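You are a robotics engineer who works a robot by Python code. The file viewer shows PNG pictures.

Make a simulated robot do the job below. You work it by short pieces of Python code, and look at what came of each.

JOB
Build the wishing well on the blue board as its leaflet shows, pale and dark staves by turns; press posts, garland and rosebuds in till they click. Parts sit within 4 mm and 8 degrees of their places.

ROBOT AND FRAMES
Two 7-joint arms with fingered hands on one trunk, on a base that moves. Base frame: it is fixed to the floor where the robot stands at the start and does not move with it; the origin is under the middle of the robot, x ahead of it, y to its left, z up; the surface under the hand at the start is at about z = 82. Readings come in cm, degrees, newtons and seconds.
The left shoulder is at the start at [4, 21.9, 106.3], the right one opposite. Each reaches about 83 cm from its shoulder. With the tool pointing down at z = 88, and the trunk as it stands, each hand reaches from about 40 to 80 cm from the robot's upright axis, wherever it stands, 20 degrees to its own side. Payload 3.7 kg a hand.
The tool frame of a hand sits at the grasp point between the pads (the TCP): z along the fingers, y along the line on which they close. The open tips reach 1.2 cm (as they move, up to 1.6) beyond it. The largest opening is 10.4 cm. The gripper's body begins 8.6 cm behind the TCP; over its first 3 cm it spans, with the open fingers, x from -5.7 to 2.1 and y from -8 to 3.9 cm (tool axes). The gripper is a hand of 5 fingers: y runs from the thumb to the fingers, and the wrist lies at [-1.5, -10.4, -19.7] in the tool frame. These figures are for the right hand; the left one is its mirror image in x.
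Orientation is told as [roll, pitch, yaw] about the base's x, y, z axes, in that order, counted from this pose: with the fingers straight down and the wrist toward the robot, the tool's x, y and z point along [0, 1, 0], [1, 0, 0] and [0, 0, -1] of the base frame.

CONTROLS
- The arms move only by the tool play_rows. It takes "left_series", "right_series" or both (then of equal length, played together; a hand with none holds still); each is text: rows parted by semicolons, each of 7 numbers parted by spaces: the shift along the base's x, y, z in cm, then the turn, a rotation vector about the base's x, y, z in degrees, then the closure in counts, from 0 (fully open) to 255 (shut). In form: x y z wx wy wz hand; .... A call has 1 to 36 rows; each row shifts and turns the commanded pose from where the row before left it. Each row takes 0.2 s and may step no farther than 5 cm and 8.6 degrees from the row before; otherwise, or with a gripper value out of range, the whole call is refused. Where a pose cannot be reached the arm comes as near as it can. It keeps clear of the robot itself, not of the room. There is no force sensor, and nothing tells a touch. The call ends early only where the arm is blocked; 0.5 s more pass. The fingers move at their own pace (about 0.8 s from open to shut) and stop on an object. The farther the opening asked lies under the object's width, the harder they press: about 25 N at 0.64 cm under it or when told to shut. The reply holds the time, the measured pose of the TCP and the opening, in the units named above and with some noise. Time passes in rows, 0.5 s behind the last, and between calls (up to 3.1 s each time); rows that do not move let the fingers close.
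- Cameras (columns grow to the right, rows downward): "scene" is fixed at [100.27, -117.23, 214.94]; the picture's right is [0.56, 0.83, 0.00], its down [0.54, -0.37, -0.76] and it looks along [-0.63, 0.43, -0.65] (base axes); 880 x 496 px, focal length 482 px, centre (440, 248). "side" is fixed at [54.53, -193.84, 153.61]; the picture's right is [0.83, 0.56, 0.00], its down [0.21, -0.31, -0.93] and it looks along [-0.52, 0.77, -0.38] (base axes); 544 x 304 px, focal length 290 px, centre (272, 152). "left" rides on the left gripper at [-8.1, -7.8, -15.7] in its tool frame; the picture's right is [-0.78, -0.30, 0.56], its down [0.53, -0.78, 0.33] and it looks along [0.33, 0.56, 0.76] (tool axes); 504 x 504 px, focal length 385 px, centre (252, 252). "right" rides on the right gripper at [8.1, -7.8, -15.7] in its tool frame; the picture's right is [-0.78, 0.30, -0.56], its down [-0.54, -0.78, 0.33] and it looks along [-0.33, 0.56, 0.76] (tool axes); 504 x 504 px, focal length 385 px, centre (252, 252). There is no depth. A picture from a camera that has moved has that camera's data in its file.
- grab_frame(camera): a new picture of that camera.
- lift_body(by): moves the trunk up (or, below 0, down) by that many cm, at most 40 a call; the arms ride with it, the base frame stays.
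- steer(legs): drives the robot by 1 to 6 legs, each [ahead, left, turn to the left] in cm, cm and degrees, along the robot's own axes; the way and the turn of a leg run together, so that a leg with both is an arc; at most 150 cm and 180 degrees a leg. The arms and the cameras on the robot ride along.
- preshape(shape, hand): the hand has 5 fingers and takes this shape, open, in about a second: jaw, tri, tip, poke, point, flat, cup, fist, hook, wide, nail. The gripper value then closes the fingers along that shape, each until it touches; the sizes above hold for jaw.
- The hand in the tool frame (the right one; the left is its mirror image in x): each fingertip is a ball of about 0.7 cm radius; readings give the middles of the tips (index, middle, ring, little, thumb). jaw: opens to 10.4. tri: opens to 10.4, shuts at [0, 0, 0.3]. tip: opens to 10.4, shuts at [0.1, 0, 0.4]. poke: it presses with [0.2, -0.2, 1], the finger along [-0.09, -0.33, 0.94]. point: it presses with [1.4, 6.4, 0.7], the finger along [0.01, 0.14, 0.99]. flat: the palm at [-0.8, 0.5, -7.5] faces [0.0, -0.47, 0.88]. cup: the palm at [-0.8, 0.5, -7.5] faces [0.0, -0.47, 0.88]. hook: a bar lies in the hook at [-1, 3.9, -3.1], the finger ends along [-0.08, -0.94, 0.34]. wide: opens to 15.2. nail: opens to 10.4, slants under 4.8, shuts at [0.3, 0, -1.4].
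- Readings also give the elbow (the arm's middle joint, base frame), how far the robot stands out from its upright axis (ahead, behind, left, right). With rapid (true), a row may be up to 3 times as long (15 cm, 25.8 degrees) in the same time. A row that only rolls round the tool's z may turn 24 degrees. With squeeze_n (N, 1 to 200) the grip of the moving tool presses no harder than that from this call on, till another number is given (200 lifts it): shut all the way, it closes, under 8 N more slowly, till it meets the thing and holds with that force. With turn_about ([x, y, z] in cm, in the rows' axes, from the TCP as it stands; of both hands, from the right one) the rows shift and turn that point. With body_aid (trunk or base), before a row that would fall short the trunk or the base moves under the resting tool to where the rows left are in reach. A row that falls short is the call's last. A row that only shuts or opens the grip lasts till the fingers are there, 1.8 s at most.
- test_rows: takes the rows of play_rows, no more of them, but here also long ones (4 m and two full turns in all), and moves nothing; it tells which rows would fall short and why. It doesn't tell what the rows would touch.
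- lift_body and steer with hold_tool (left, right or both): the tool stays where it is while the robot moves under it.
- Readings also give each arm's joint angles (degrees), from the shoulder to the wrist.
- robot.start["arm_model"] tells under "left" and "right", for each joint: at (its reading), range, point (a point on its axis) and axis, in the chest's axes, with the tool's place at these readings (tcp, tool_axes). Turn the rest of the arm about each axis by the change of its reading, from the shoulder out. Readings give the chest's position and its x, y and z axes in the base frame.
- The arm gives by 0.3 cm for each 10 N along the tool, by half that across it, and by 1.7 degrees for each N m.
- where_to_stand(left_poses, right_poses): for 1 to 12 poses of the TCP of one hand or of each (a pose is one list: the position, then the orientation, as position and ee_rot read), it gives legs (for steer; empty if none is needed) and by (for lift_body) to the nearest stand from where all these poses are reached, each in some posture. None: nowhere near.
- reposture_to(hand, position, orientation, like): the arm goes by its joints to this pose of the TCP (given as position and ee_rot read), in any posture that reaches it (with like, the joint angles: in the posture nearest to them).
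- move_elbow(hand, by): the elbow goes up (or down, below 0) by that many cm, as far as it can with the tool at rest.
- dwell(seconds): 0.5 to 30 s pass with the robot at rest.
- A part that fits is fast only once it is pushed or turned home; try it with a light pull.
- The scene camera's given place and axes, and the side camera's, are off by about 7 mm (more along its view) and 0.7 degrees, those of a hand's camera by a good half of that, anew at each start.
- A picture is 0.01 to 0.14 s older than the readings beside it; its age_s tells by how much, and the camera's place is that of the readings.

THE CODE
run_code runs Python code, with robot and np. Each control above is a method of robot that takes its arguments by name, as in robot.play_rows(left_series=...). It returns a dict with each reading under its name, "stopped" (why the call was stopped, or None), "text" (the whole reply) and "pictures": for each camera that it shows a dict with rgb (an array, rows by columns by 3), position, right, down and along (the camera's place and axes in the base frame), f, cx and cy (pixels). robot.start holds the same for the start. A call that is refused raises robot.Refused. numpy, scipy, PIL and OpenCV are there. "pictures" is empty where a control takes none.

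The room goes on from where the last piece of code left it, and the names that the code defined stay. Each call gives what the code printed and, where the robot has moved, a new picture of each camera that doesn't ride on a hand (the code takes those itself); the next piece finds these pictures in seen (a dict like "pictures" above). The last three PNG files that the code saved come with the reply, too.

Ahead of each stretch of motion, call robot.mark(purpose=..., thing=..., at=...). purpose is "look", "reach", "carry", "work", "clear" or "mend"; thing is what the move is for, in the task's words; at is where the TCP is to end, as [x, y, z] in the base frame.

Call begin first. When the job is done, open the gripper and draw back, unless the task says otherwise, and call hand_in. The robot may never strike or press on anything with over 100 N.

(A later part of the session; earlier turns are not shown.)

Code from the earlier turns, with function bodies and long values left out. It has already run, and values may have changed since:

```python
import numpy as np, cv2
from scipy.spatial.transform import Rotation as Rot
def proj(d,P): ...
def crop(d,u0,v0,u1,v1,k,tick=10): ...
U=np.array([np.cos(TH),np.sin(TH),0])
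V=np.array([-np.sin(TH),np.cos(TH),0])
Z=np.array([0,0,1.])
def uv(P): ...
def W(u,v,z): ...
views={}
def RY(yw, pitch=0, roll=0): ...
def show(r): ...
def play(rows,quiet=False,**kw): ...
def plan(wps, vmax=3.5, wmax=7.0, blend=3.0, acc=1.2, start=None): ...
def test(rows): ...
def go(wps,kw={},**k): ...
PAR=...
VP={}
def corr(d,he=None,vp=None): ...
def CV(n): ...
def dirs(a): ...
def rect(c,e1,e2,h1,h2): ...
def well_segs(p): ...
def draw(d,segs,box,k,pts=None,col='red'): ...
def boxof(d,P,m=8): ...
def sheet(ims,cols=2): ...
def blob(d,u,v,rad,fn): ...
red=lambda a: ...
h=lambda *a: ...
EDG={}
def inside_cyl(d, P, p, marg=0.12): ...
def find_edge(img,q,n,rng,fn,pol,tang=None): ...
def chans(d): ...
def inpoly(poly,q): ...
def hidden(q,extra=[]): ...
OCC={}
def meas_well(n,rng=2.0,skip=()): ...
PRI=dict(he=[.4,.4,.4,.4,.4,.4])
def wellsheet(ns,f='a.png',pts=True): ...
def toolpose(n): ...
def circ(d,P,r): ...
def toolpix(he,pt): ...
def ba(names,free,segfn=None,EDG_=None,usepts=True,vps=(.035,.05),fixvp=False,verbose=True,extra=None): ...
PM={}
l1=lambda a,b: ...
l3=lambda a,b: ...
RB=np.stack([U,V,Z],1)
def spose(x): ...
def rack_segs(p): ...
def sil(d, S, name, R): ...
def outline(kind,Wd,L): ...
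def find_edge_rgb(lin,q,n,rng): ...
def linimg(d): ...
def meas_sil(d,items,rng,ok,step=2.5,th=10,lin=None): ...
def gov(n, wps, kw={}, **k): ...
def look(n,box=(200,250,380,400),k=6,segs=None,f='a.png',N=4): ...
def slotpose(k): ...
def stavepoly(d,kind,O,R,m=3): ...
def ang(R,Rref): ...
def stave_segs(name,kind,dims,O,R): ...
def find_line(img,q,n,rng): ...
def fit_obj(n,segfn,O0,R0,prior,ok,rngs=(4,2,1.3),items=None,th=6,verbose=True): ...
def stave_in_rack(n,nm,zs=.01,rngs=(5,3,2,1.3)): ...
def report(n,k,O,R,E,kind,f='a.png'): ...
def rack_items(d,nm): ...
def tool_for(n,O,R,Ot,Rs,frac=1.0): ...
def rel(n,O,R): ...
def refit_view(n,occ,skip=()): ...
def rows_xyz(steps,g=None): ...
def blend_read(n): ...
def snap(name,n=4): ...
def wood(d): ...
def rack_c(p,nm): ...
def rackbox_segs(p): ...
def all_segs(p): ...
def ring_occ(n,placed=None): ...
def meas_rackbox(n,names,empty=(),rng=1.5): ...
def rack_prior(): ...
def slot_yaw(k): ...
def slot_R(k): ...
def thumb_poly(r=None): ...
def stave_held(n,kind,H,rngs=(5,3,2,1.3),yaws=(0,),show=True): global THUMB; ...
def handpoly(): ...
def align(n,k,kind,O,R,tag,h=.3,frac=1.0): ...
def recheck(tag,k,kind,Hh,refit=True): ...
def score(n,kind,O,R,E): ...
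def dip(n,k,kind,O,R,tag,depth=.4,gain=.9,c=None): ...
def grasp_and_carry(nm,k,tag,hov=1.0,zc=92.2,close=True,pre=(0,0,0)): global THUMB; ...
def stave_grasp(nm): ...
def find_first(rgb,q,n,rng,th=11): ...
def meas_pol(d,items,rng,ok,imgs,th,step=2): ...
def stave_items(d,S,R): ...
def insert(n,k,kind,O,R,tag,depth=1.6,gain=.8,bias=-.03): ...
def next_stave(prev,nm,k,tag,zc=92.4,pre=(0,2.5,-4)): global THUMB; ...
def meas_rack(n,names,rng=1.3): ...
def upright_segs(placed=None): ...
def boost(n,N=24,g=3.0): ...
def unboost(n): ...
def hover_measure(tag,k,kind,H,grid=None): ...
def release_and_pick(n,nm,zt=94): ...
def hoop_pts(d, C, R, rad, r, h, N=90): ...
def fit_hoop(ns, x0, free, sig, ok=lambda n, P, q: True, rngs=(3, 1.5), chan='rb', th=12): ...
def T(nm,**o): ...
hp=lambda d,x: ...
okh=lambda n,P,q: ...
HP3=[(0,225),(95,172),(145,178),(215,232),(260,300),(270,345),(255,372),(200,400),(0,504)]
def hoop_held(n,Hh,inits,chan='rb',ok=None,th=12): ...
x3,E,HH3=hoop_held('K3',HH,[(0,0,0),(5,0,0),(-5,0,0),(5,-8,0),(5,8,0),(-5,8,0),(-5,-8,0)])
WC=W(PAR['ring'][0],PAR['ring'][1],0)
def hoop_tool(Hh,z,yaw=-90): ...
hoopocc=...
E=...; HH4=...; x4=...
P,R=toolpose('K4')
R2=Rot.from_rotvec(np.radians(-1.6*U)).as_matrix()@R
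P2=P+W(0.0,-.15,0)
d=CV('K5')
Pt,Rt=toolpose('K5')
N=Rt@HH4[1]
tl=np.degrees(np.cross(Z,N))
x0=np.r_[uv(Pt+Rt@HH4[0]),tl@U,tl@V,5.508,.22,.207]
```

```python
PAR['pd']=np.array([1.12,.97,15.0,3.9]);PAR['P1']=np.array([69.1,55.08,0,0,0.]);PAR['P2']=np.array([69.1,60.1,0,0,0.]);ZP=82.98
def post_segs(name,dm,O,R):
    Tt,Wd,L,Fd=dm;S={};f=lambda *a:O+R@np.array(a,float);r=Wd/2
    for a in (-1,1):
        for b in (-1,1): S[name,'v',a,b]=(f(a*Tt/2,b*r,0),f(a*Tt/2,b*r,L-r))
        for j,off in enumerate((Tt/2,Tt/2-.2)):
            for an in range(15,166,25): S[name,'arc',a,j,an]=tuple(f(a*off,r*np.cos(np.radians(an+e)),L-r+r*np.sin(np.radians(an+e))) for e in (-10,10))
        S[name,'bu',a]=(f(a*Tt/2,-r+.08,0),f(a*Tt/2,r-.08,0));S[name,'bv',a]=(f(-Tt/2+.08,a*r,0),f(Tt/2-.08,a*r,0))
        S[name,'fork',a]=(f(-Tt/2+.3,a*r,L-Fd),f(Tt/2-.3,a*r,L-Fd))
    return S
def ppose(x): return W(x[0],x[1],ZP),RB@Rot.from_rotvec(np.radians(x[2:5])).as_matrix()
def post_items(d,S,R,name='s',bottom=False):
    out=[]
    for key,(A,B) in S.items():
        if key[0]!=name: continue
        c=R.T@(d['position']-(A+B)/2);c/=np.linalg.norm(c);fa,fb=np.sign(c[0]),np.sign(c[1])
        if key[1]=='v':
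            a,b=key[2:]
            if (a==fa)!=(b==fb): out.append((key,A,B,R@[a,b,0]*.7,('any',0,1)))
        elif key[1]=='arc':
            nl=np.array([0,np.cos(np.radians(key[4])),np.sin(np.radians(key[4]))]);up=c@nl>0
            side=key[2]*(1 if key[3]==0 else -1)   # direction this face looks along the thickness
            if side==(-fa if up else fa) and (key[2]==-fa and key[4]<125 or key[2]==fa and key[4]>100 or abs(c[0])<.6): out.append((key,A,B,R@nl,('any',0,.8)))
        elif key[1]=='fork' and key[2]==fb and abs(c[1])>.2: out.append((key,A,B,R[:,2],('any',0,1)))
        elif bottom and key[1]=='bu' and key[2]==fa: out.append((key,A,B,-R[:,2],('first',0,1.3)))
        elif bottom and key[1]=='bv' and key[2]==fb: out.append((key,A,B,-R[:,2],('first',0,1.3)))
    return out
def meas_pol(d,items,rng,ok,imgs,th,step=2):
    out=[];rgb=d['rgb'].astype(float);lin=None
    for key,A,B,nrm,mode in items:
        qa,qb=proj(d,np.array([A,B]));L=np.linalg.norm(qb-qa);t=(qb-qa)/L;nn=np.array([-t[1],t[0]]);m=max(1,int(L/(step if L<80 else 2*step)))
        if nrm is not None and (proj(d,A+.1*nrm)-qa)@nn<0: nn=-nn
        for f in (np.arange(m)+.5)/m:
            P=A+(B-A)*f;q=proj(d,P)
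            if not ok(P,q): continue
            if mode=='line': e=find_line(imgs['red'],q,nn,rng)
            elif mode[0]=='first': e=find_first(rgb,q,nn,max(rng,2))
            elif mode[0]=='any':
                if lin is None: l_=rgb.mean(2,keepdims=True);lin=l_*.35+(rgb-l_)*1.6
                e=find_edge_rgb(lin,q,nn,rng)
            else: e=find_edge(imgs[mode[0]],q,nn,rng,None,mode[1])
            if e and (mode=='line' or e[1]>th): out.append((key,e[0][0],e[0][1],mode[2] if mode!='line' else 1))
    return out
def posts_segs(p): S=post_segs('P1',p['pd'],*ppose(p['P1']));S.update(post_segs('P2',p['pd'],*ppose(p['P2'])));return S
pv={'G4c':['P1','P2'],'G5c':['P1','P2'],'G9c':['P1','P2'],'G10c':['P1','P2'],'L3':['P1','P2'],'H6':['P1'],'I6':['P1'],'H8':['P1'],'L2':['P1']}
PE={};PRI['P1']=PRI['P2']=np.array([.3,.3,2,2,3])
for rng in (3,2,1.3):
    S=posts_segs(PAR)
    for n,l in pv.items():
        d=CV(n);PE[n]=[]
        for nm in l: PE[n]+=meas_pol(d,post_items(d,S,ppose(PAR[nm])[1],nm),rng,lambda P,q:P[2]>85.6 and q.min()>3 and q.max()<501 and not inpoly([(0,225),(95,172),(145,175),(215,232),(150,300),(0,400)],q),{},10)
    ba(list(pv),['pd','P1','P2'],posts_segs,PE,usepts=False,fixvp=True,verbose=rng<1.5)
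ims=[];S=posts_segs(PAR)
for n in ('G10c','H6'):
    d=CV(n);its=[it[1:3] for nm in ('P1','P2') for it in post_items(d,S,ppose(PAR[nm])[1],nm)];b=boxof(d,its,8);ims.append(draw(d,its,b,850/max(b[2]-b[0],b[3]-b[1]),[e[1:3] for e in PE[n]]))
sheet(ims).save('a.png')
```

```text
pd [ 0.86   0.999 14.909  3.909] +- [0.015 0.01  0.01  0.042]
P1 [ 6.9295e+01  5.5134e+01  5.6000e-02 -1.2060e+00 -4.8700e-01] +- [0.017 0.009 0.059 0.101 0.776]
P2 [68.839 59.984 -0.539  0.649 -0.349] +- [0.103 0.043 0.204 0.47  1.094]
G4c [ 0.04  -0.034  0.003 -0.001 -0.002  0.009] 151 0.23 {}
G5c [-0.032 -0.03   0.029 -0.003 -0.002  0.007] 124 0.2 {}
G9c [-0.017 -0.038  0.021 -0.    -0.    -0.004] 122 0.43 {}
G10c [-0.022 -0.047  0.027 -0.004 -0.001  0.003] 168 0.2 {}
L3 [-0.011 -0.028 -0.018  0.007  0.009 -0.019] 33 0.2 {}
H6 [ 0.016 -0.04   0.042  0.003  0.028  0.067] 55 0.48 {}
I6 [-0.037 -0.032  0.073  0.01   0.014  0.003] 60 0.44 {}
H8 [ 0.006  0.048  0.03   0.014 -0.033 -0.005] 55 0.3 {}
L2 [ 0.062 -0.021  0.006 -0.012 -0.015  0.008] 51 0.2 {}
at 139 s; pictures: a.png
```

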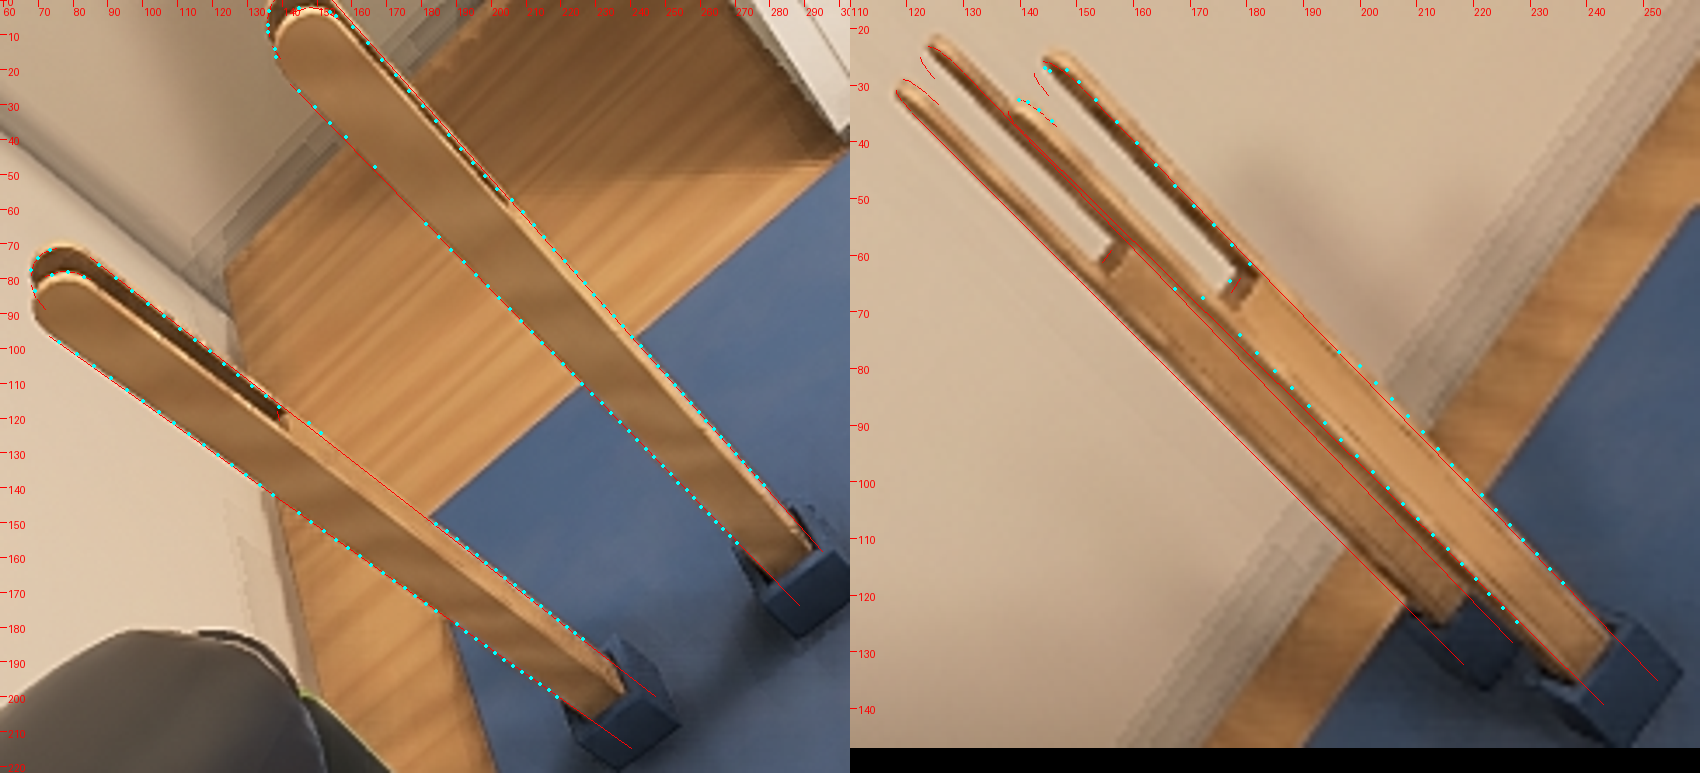

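```python
PAR['pd']=np.array([1.12,.97,15.0,3.9]);PAR['P1']=np.array([69.1,55.08,0,0,0.]);PAR['P2']=np.array([69.1,60.1,0,0,0.])
PRI['P1']=PRI['P2']=np.array([.3,.3,.7,.7,1.5]);PM['P1']=PAR['P1'].copy();PM['P2']=PAR['P2'].copy()
for rng in (2,1.5,1.2):
    S=posts_segs(PAR)
    for n,l in pv.items():
        d=CV(n);PE[n]=[];imgs={'wood':wood(d)}
        for nm in l:
            its=[(k,A,B,nr,('wood',-1,m[2])) for k,A,B,nr,m in post_items(d,S,ppose(PAR[nm])[1],nm) if not(n in('H6','I6','H8') and k[1]=='v' and k[2]==-1)]
            if n in('H6','I6','H8'): its+=[(k,A,B,-U,('lum',-1,1)) for k,(A,B) in S.items() if k==(nm,'v',-1,-1)]
            imgs['lum']=chans(d)['lum']
            PE[n]+=meas_pol(d,its,rng,lambda P,q:P[2]>85.6 and q.min()>3 and q.max()<501 and not inpoly([(0,225),(95,172),(145,175),(215,232),(150,300),(0,400)],q),imgs,14)
    ba(list(pv),['pd','P1','P2'],posts_segs,PE,usepts=False,fixvp=True,verbose=rng<1.3)
ims=[];S=posts_segs(PAR);ws=well_segs(PAR)
d=CV('H6');its=[it[1:3] for nm in ('P1',) for it in post_items(d,S,ppose(PAR[nm])[1],nm)];b=boxof(d,its,8);ims.append(draw(d,its,b,650/max(b[2]-b[0],b[3]-b[1]),[e[1:3] for e in PE['H6']]))
for n,k in (('H10',9),('H8',9),('H2e',9),('K4',3),('H9',9)):
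    d=CV(n);its=[ws['slot',k,j] for j in range(4)];b=boxof(d,its,8);ims.append(draw(d,its,b,550/max(b[2]-b[0],b[3]-b[1])))
sheet(ims,3).save('a.png')
```

```text
pd [ 1.099  0.963 14.93   4.086] +- [0.01  0.01  0.019 0.041]
P1 [ 6.9093e+01  5.5108e+01  3.2000e-02  1.1000e-02 -8.4000e-01] +- [0.017 0.009 0.071 0.086 0.791]
P2 [6.9009e+01 6.0074e+01 1.9000e-02 1.4200e-01 6.4800e-01] +- [0.09  0.037 0.188 0.414 0.998]
G4c [ 0.04  -0.034  0.003 -0.001 -0.002  0.009] 63 0.06 {}
G5c [-0.032 -0.03   0.029 -0.003 -0.002  0.007] 50 0.11 {}
G9c [-0.017 -0.038  0.021 -0.    -0.    -0.004] 77 0.09 {}
G10c [-0.022 -0.047  0.027 -0.004 -0.001  0.003] 78 0.08 {}
L3 [-0.011 -0.028 -0.018  0.007  0.009 -0.019] 8 0.25 {}
H6 [ 0.016 -0.04   0.042  0.003  0.028  0.067] 65 0.28 {}
I6 [-0.037 -0.032  0.073  0.01   0.014  0.003] 64 0.19 {}
H8 [ 0.006  0.048  0.03   0.014 -0.033 -0.005] 57 0.08 {}
L2 [ 0.062 -0.021  0.006 -0.012 -0.015  0.008] 40 0.07 {}
at 139 s; pictures: a.png
```

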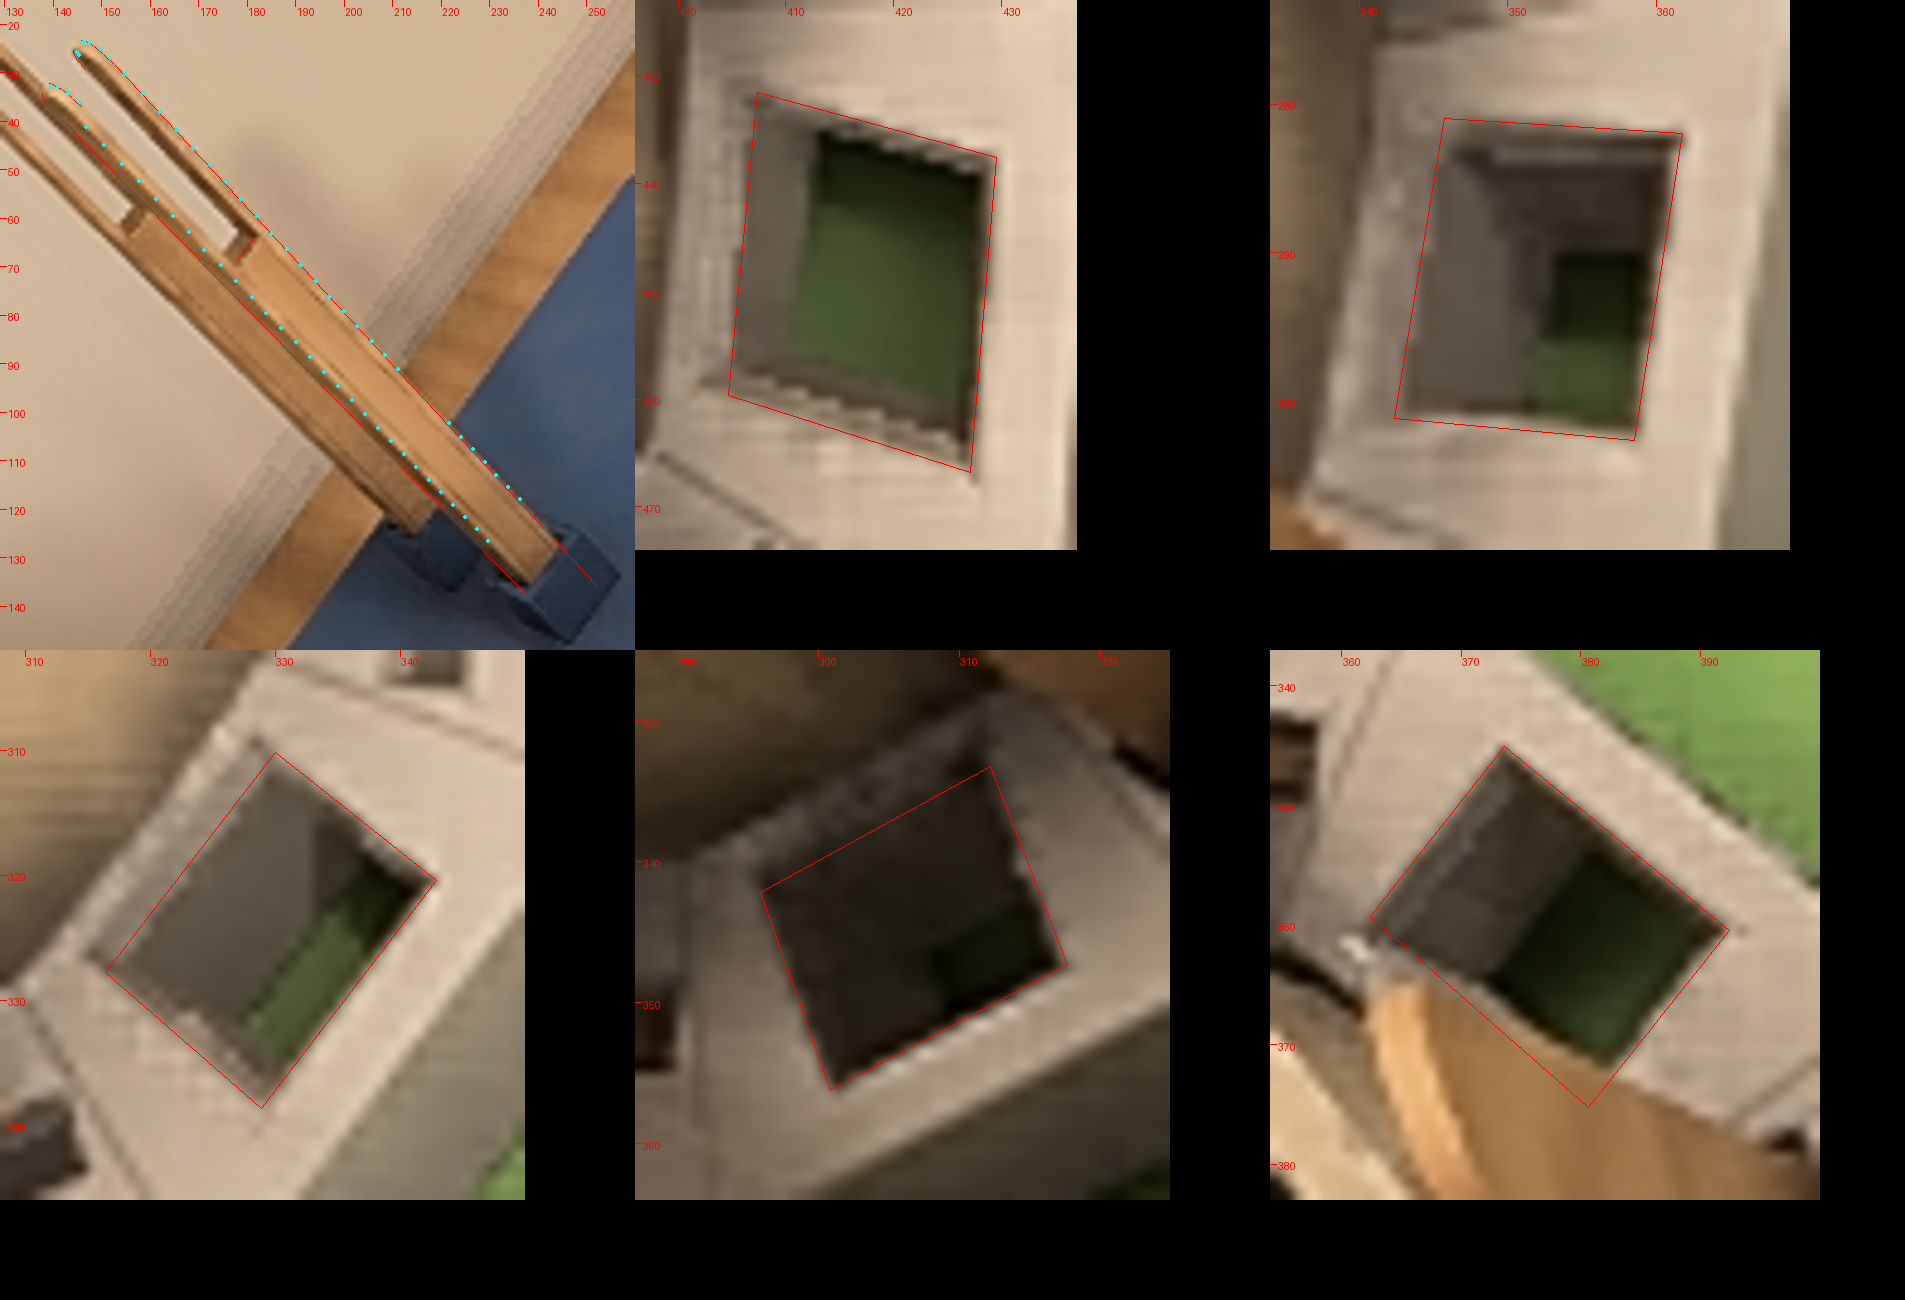

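```python
PAR['hole']=np.array([4.62,1.14,1.33])
P,R=toolpose('K5')
robot.mark(purpose='clear',thing='hoop',at=(P+W(0,1,7)).tolist())
play([[0,0,0,0,0,0,212]],quiet=True)
gov('K5',[(P+4.5*Z,None,205),(P+W(.3,1.0,7),RY(-80),195)],vmax=2.5,blend=2)
look('K6',f=None);d=CV('K6')
draw(d,hp(d,[*PAR['ring'][:2],PAR['ring'][3]+.43,0,0,5.508,.22,.207]),(200,160,420,400),5).save('a.png')
```

```text
t 141.8 stop None uvz [54.88 34.39 95.77] rot [0.1, -0.1, -56.1] open 2.21 elbow [ 27.  55. 113.] q [62.7, 76.9, -57.1, 86.9, 114.6, -75.1, -58.6] tips [-0.04, 1.91, 0.38] [-0.02, -2.01, 0.28]
K6 tool [54.84 34.36 95.77] [  0.19  -0.1  -79.99]
at 142 s; pictures: scene, side, a.png
```

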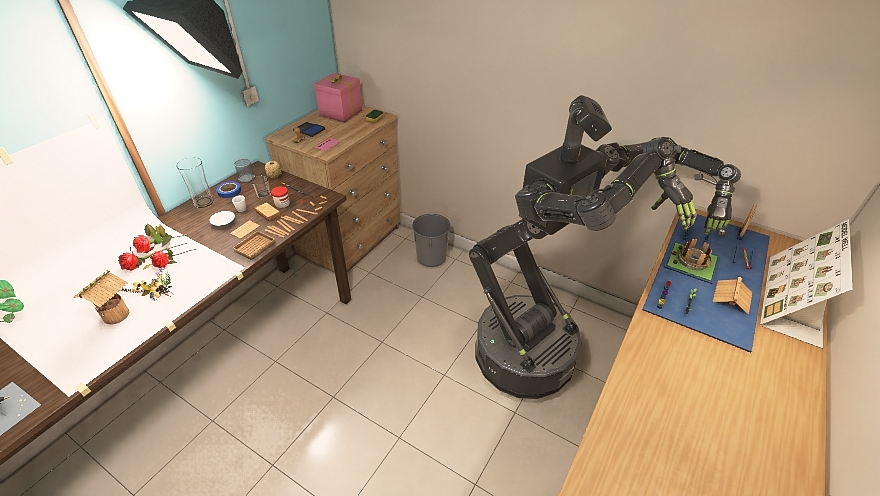

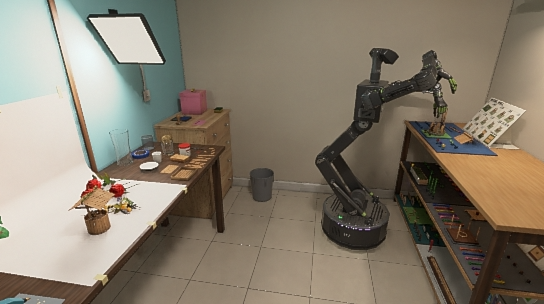

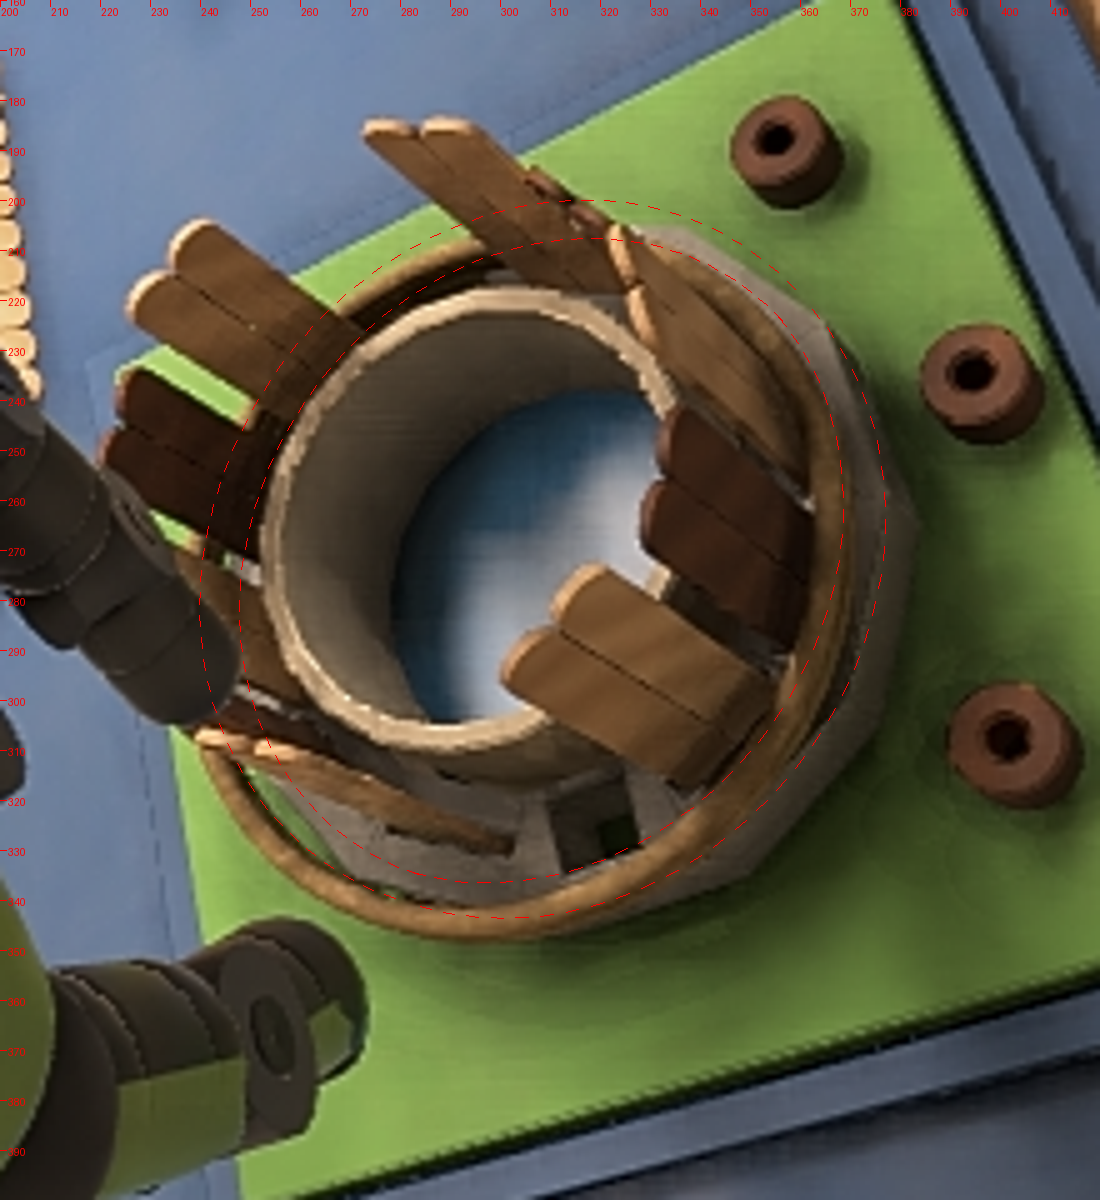

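```python
snap('K6',10)
def meas_plate(n,rng=2):
    meas_well(n,rng);EDG[n]=[e for e in EDG[n] if e[0][0] in('plate','cyl')]
def localize(n,occ=[],pots=True):
    OCC[n]=ring_occ(n)+occ+[handpoly()]
    for rng in (2.5,1.3):
        meas_plate(n,rng);ba([n],[],usepts=False,verbose=False,vps=(.06,.04))
    print('vp',VP[n].round(3),len(EDG[n]))
localize('K6',[[(230,335),(280,335),(280,385),(200,400)]])
d=CV('K6')
pts=[(239.5,310),(245,322),(255,335),(270,344),(290,348.3),(310,347.5),(325,342),(340,332),(352,320),(361,305),(367.5,288),(370.5,268),(367,245),(358,228),(345,215),(290,208),(277,213.5),(267,221)]
im=crop(d,225,190,385,360,7);im.save('b.png')
ok6=lambda n,P,q:not any(inpoly(o,q) for o in ring_occ('K6')) and not inside_cyl(CV('K6'),P,PAR,0) and q[0]>236
oc=ring_occ('K6');ok6=lambda n,P,q:(q[1]>312 or q[0]>362 or (q[1]<222 and 268<q[0]<292) or (q[0]>335 and q[1]<240 and np.linalg.norm((P-WC)[:2])>5.1)) and q[0]>236
for x0 in ([55.0,28.5,85.95,0,0],[54.9,28.3,86.3,3,0],[54.9,28.3,86.3,0,-3]):
    x6,E,model=fit_hoop(['K6'],[*x0,5.508,.22,.207],[0,1,2,3,4],np.array([1,1,1,10,10]),ok=ok6,rngs=(4,2,1.3),chan=wood,th=6)
draw(d,hp(d,x6),(225,190,385,360),7,[e[2] for e in E]).save('a.png')
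```

```text
vp [-0.058  0.042  0.026 -0.003  0.006  0.01 ] 90
[55.226 28.338 85.979 -0.371 -0.522  5.508  0.22   0.207] 86 0.21 [0.02  0.02  0.046 0.312 0.481]
[55.227 28.336 85.976 -0.37  -0.559  5.508  0.22   0.207] 86 0.22 [0.019 0.02  0.046 0.31  0.48 ]
[54.908 28.53  86.79  -1.926  2.426  5.508  0.22   0.207] 75 0.23 [0.03  0.025 0.062 0.382 0.503]
at 142 s; pictures: b.png, a.png
```

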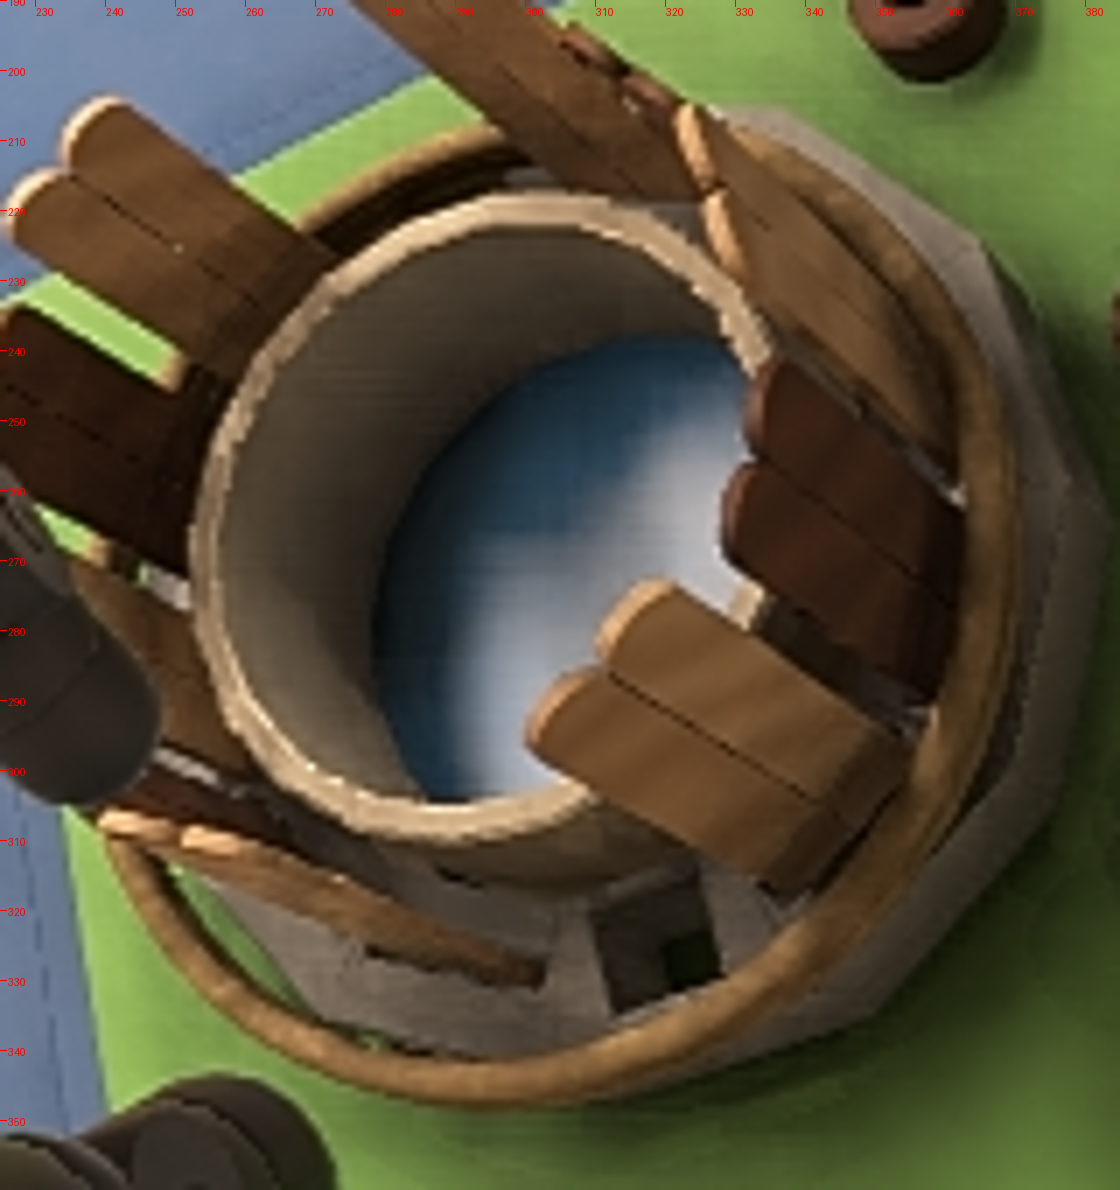

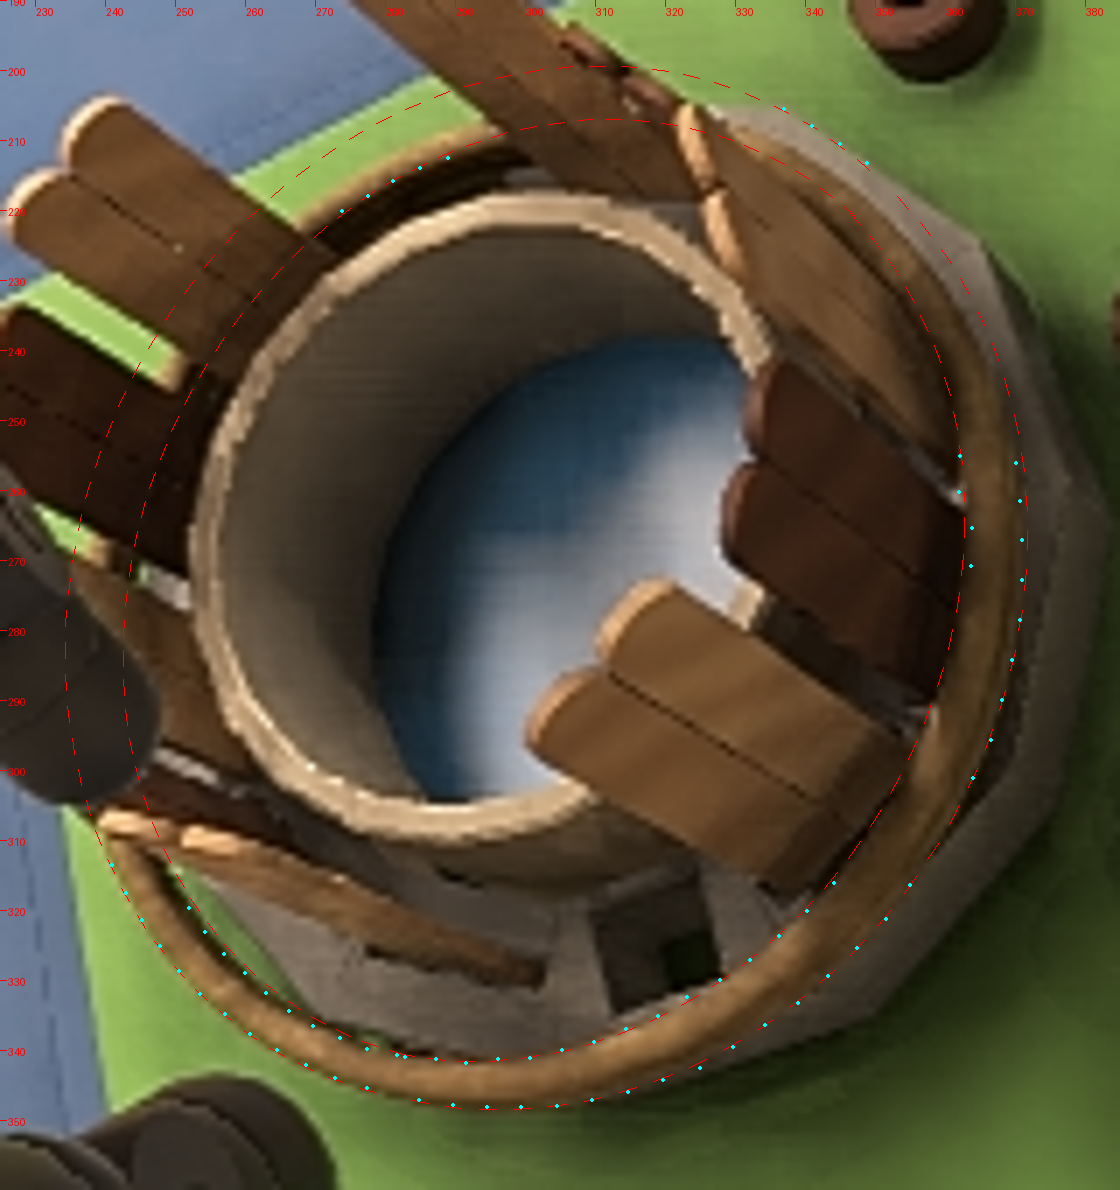

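```python
off=W(55.226,28.337,0)-WC;an=np.degrees(np.arctan2(off@V,off@U));e,t=dirs(an);print(an)
Rn=RY(an-90);zt=86.45
robot.mark(purpose='work',thing='hoop',at=(WC+6.25*e+zt*Z).tolist())
gov('K6',[(WC+7.6*e+95*Z,Rn,197),(WC+7.5*e+zt*Z,None,None),(WC+7.0*e+zt*Z,None,None)],vmax=2.5,blend=2.0)
look('K7',f=None);localize('K7',[[(230,335),(280,335),(280,385),(200,400)]]);P,R=toolpose('K7');print('radial',(P-WC)@e,'tang',(P-WC)@t,P[2])
d=CV('K7');draw(d,hp(d,[55.226,28.337,85.96,0,0,5.508,.22,.207]),(180,200,460,460),4).save('a.png')
```

```text
28.497678301456006
t 144.1 stop None uvz [61.07 31.37 86.62] rot [0.1, 0.1, -37.9] open 2.21 elbow [ 30.  52. 109.] q [56.6, 67.0, -61.4, 79.0, 103.3, -56.5, -45.2] tips [-0.04, 1.91, 0.38] [-0.02, -2.01, 0.28]
K7 tool [61.01 31.33 86.53] [  0.21   0.09 -61.79]
vp [-0.05   0.023 -0.032  0.003  0.002 -0.02 ] 74
radial 7.059783031765527 tang -0.0756021029994573 86.49611725385398
at 144 s; pictures: scene, side, a.png
```

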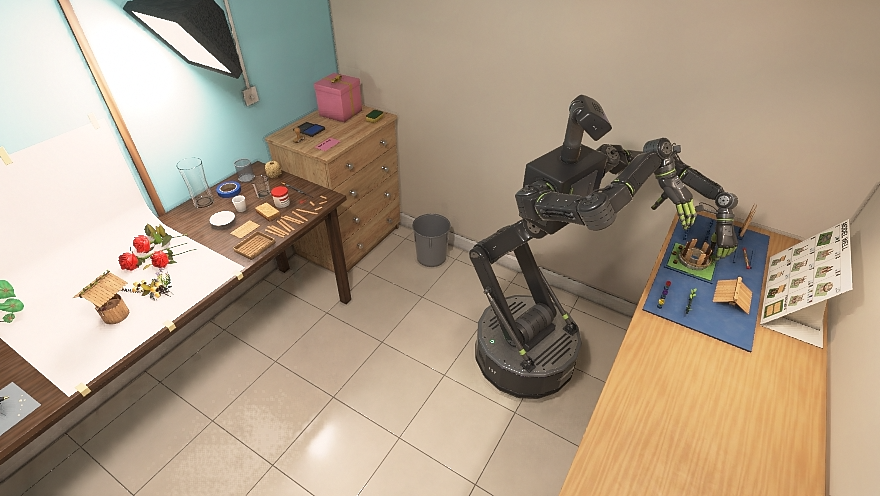

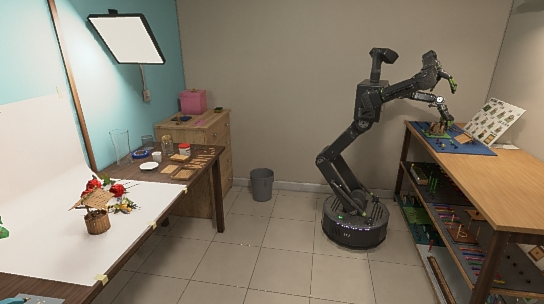

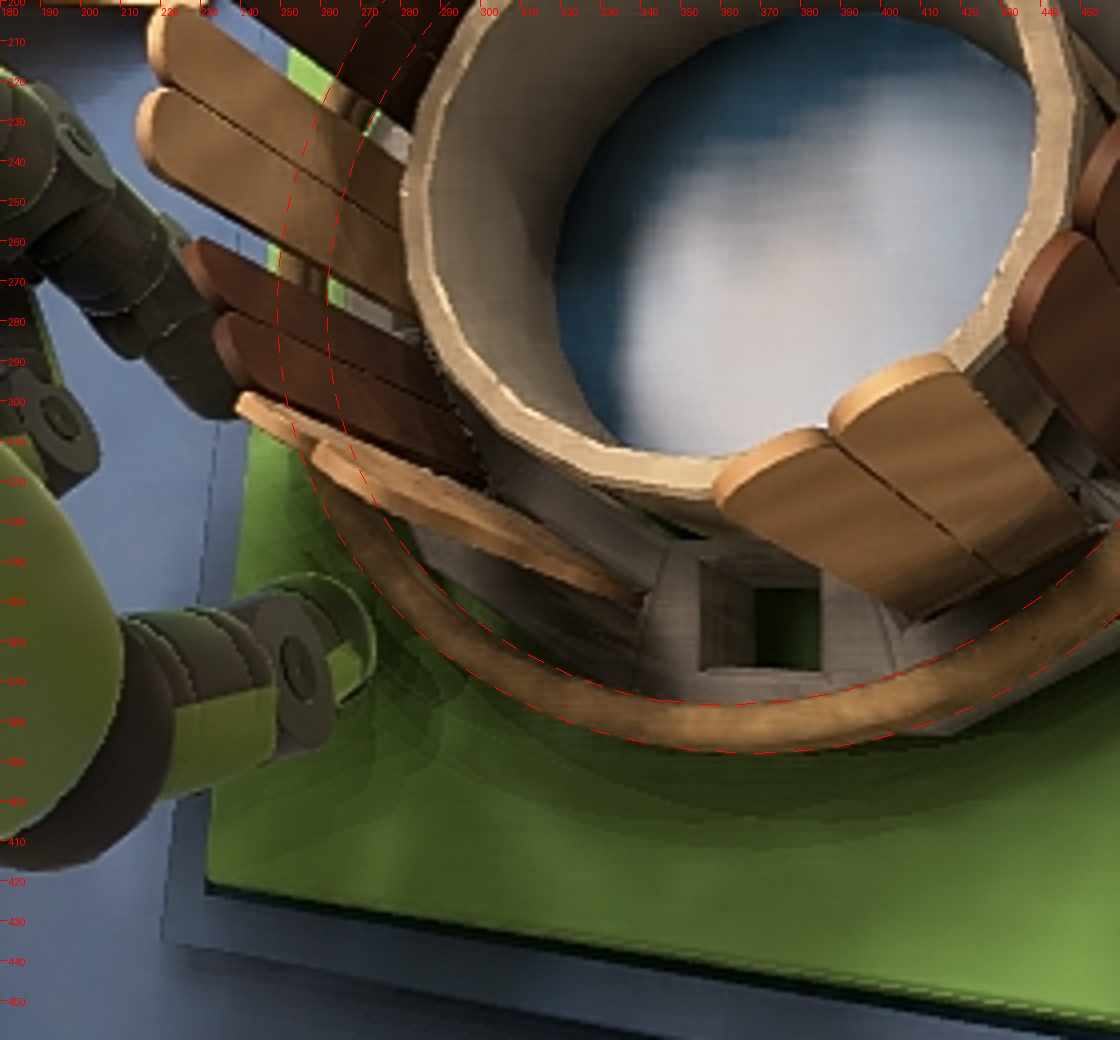

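```python
play(rows_xyz([-.25*e+.05*t,-.25*e,-.2*e,-.1*e]))
look('K8',f=None);localize('K8',[[(230,335),(280,335),(280,385),(200,400)]]);P,R=toolpose('K8');print('radial',(P-WC)@e,'tang',(P-WC)@t,P[2])
ok8=lambda n,P,q:q[1]>335 and q[0]>285
x8,E,model=fit_hoop(['K8'],[54.75,28.08,85.96,0,0,5.508,.22,.207],[0,1],np.array([1,1]),ok=ok8,rngs=(4,2,1.3),chan=wood,th=5);print(x8[:2]-PAR['ring'][:2])
d=CV('K8');draw(d,hp(d,x8),(180,200,460,460),4,[e_[2] for e_ in E]).save('a.png')
```

```text
t 145.2 stop None uvz [60.32 31.12 86.35] rot [0.1, 0.2, -37.9] open 2.21 elbow [ 30.  52. 109.] q [55.9, 68.0, -61.5, 81.4, 102.8, -55.6, -43.7] tips [-0.04, 1.91, 0.38] [-0.02, -2.01, 0.28]
K8 tool [60.25 31.06 86.39] [  0.07   0.09 -61.81]
vp [-0.052 -0.033  0.021 -0.004  0.002 -0.02 ] 74
radial 6.217600852636534 tang 0.021574918425631685 86.40917203410916
[54.683 28.255 85.96   0.     0.     5.508  0.22   0.207] 41 0.19 [0.01  0.005]
[-0.05036418  0.18551768]
at 145 s; pictures: scene, side, a.png
```

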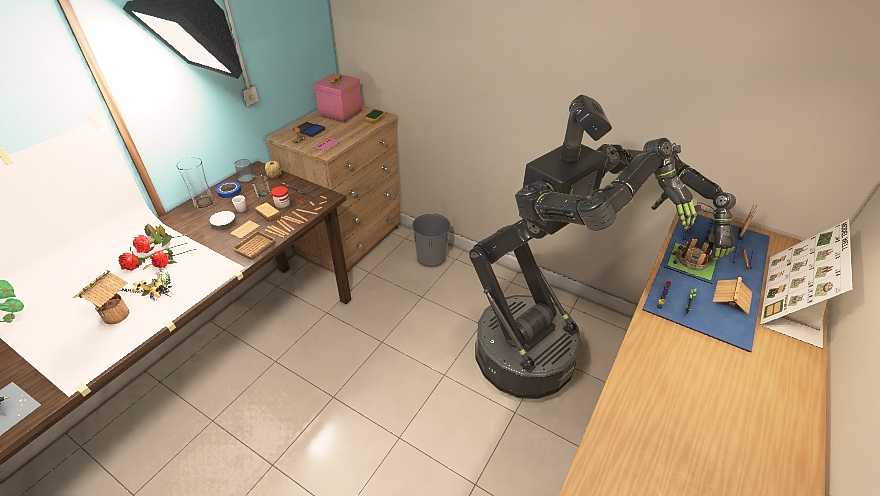

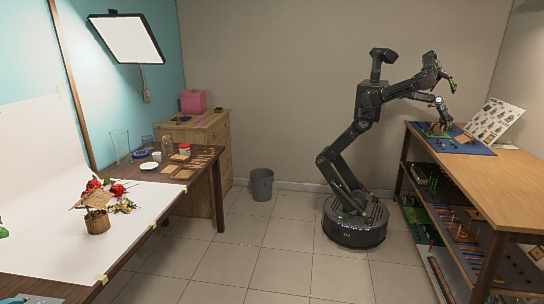

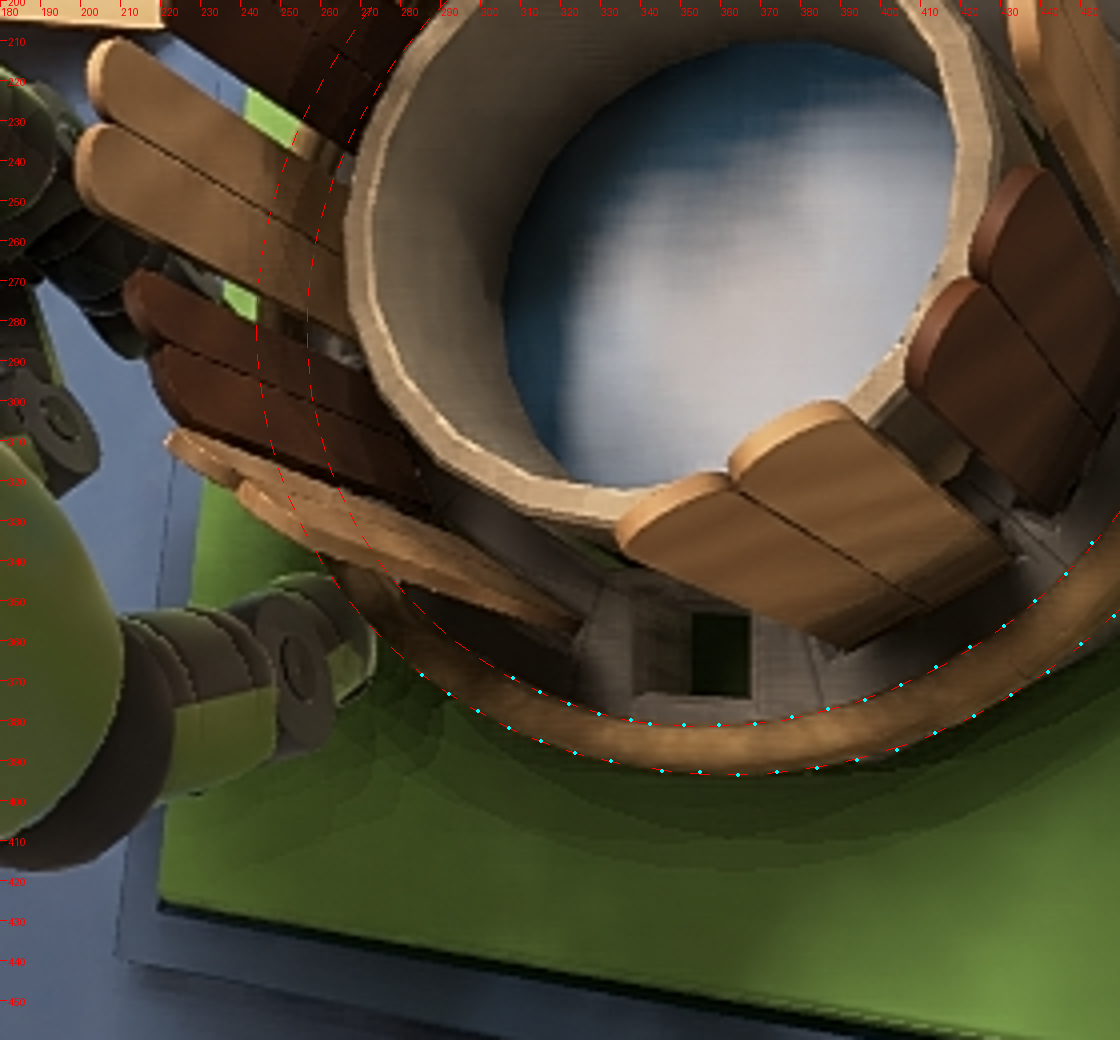

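```python
play(rows_xyz([W(.02,-.13,0),W(.02,-.11,0)]),quiet=True)
snap('K9');localize('K9',[[(230,335),(280,335),(280,385),(200,400)]])
x9,E,model=fit_hoop(['K9'],x8,[0,1],np.array([1,1]),ok=ok8,rngs=(3,2,1.3),chan=wood,th=5);print('hoop offset',x9[:2]-PAR['ring'][:2])
def post_grasp(nm):
    O,R=ppose(PAR[nm]);return O+R@[0,0,PAR['pd'][2]-1.35]+.35*Z+.05*U+.05*V
P,R=toolpose('K9');g=post_grasp('P1')
robot.mark(purpose='reach',thing='post',at=g.tolist())
gov('K9',[(P+1.2*e+.6*Z,None,None),(P+1.8*e+8*Z,None,None),(W(66,45,101.5),RY(-15),185),(g+4.5*Z,RY(0),185),(g,None,185)],vmax=3.5,blend=2.2)
look('Q1',f=None);d=CV('Q1');S=posts_segs(PAR)
draw(d,[it[1:3] for it in post_items(d,S,ppose(PAR['P1'])[1],'P1')],(200,270,400,400),6).save('a.png')
```

```text
vp [-0.033 -0.048 -0.009 -0.003  0.005 -0.008] 80
[54.654 28.162 85.96   0.     0.     5.508  0.22   0.207] 44 0.19 [0.009 0.005]
hoop offset [-0.0796098   0.09202145]
t 149.6 stop None uvz [69.26 55.27 96.89] rot [0.1, 0.1, 23.9] open 2.63 elbow [ 30.  53. 114.] q [73.6, 71.6, -61.8, 54.5, 80.4, -60.1, -3.5] tips [-0.04, 2.08, 0.36] [0.03, -2.23, 0.25]
Q1 tool [69.25 55.21 96.89] [0.07 0.14 0.02]
at 150 s; pictures: scene, side, a.png
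```

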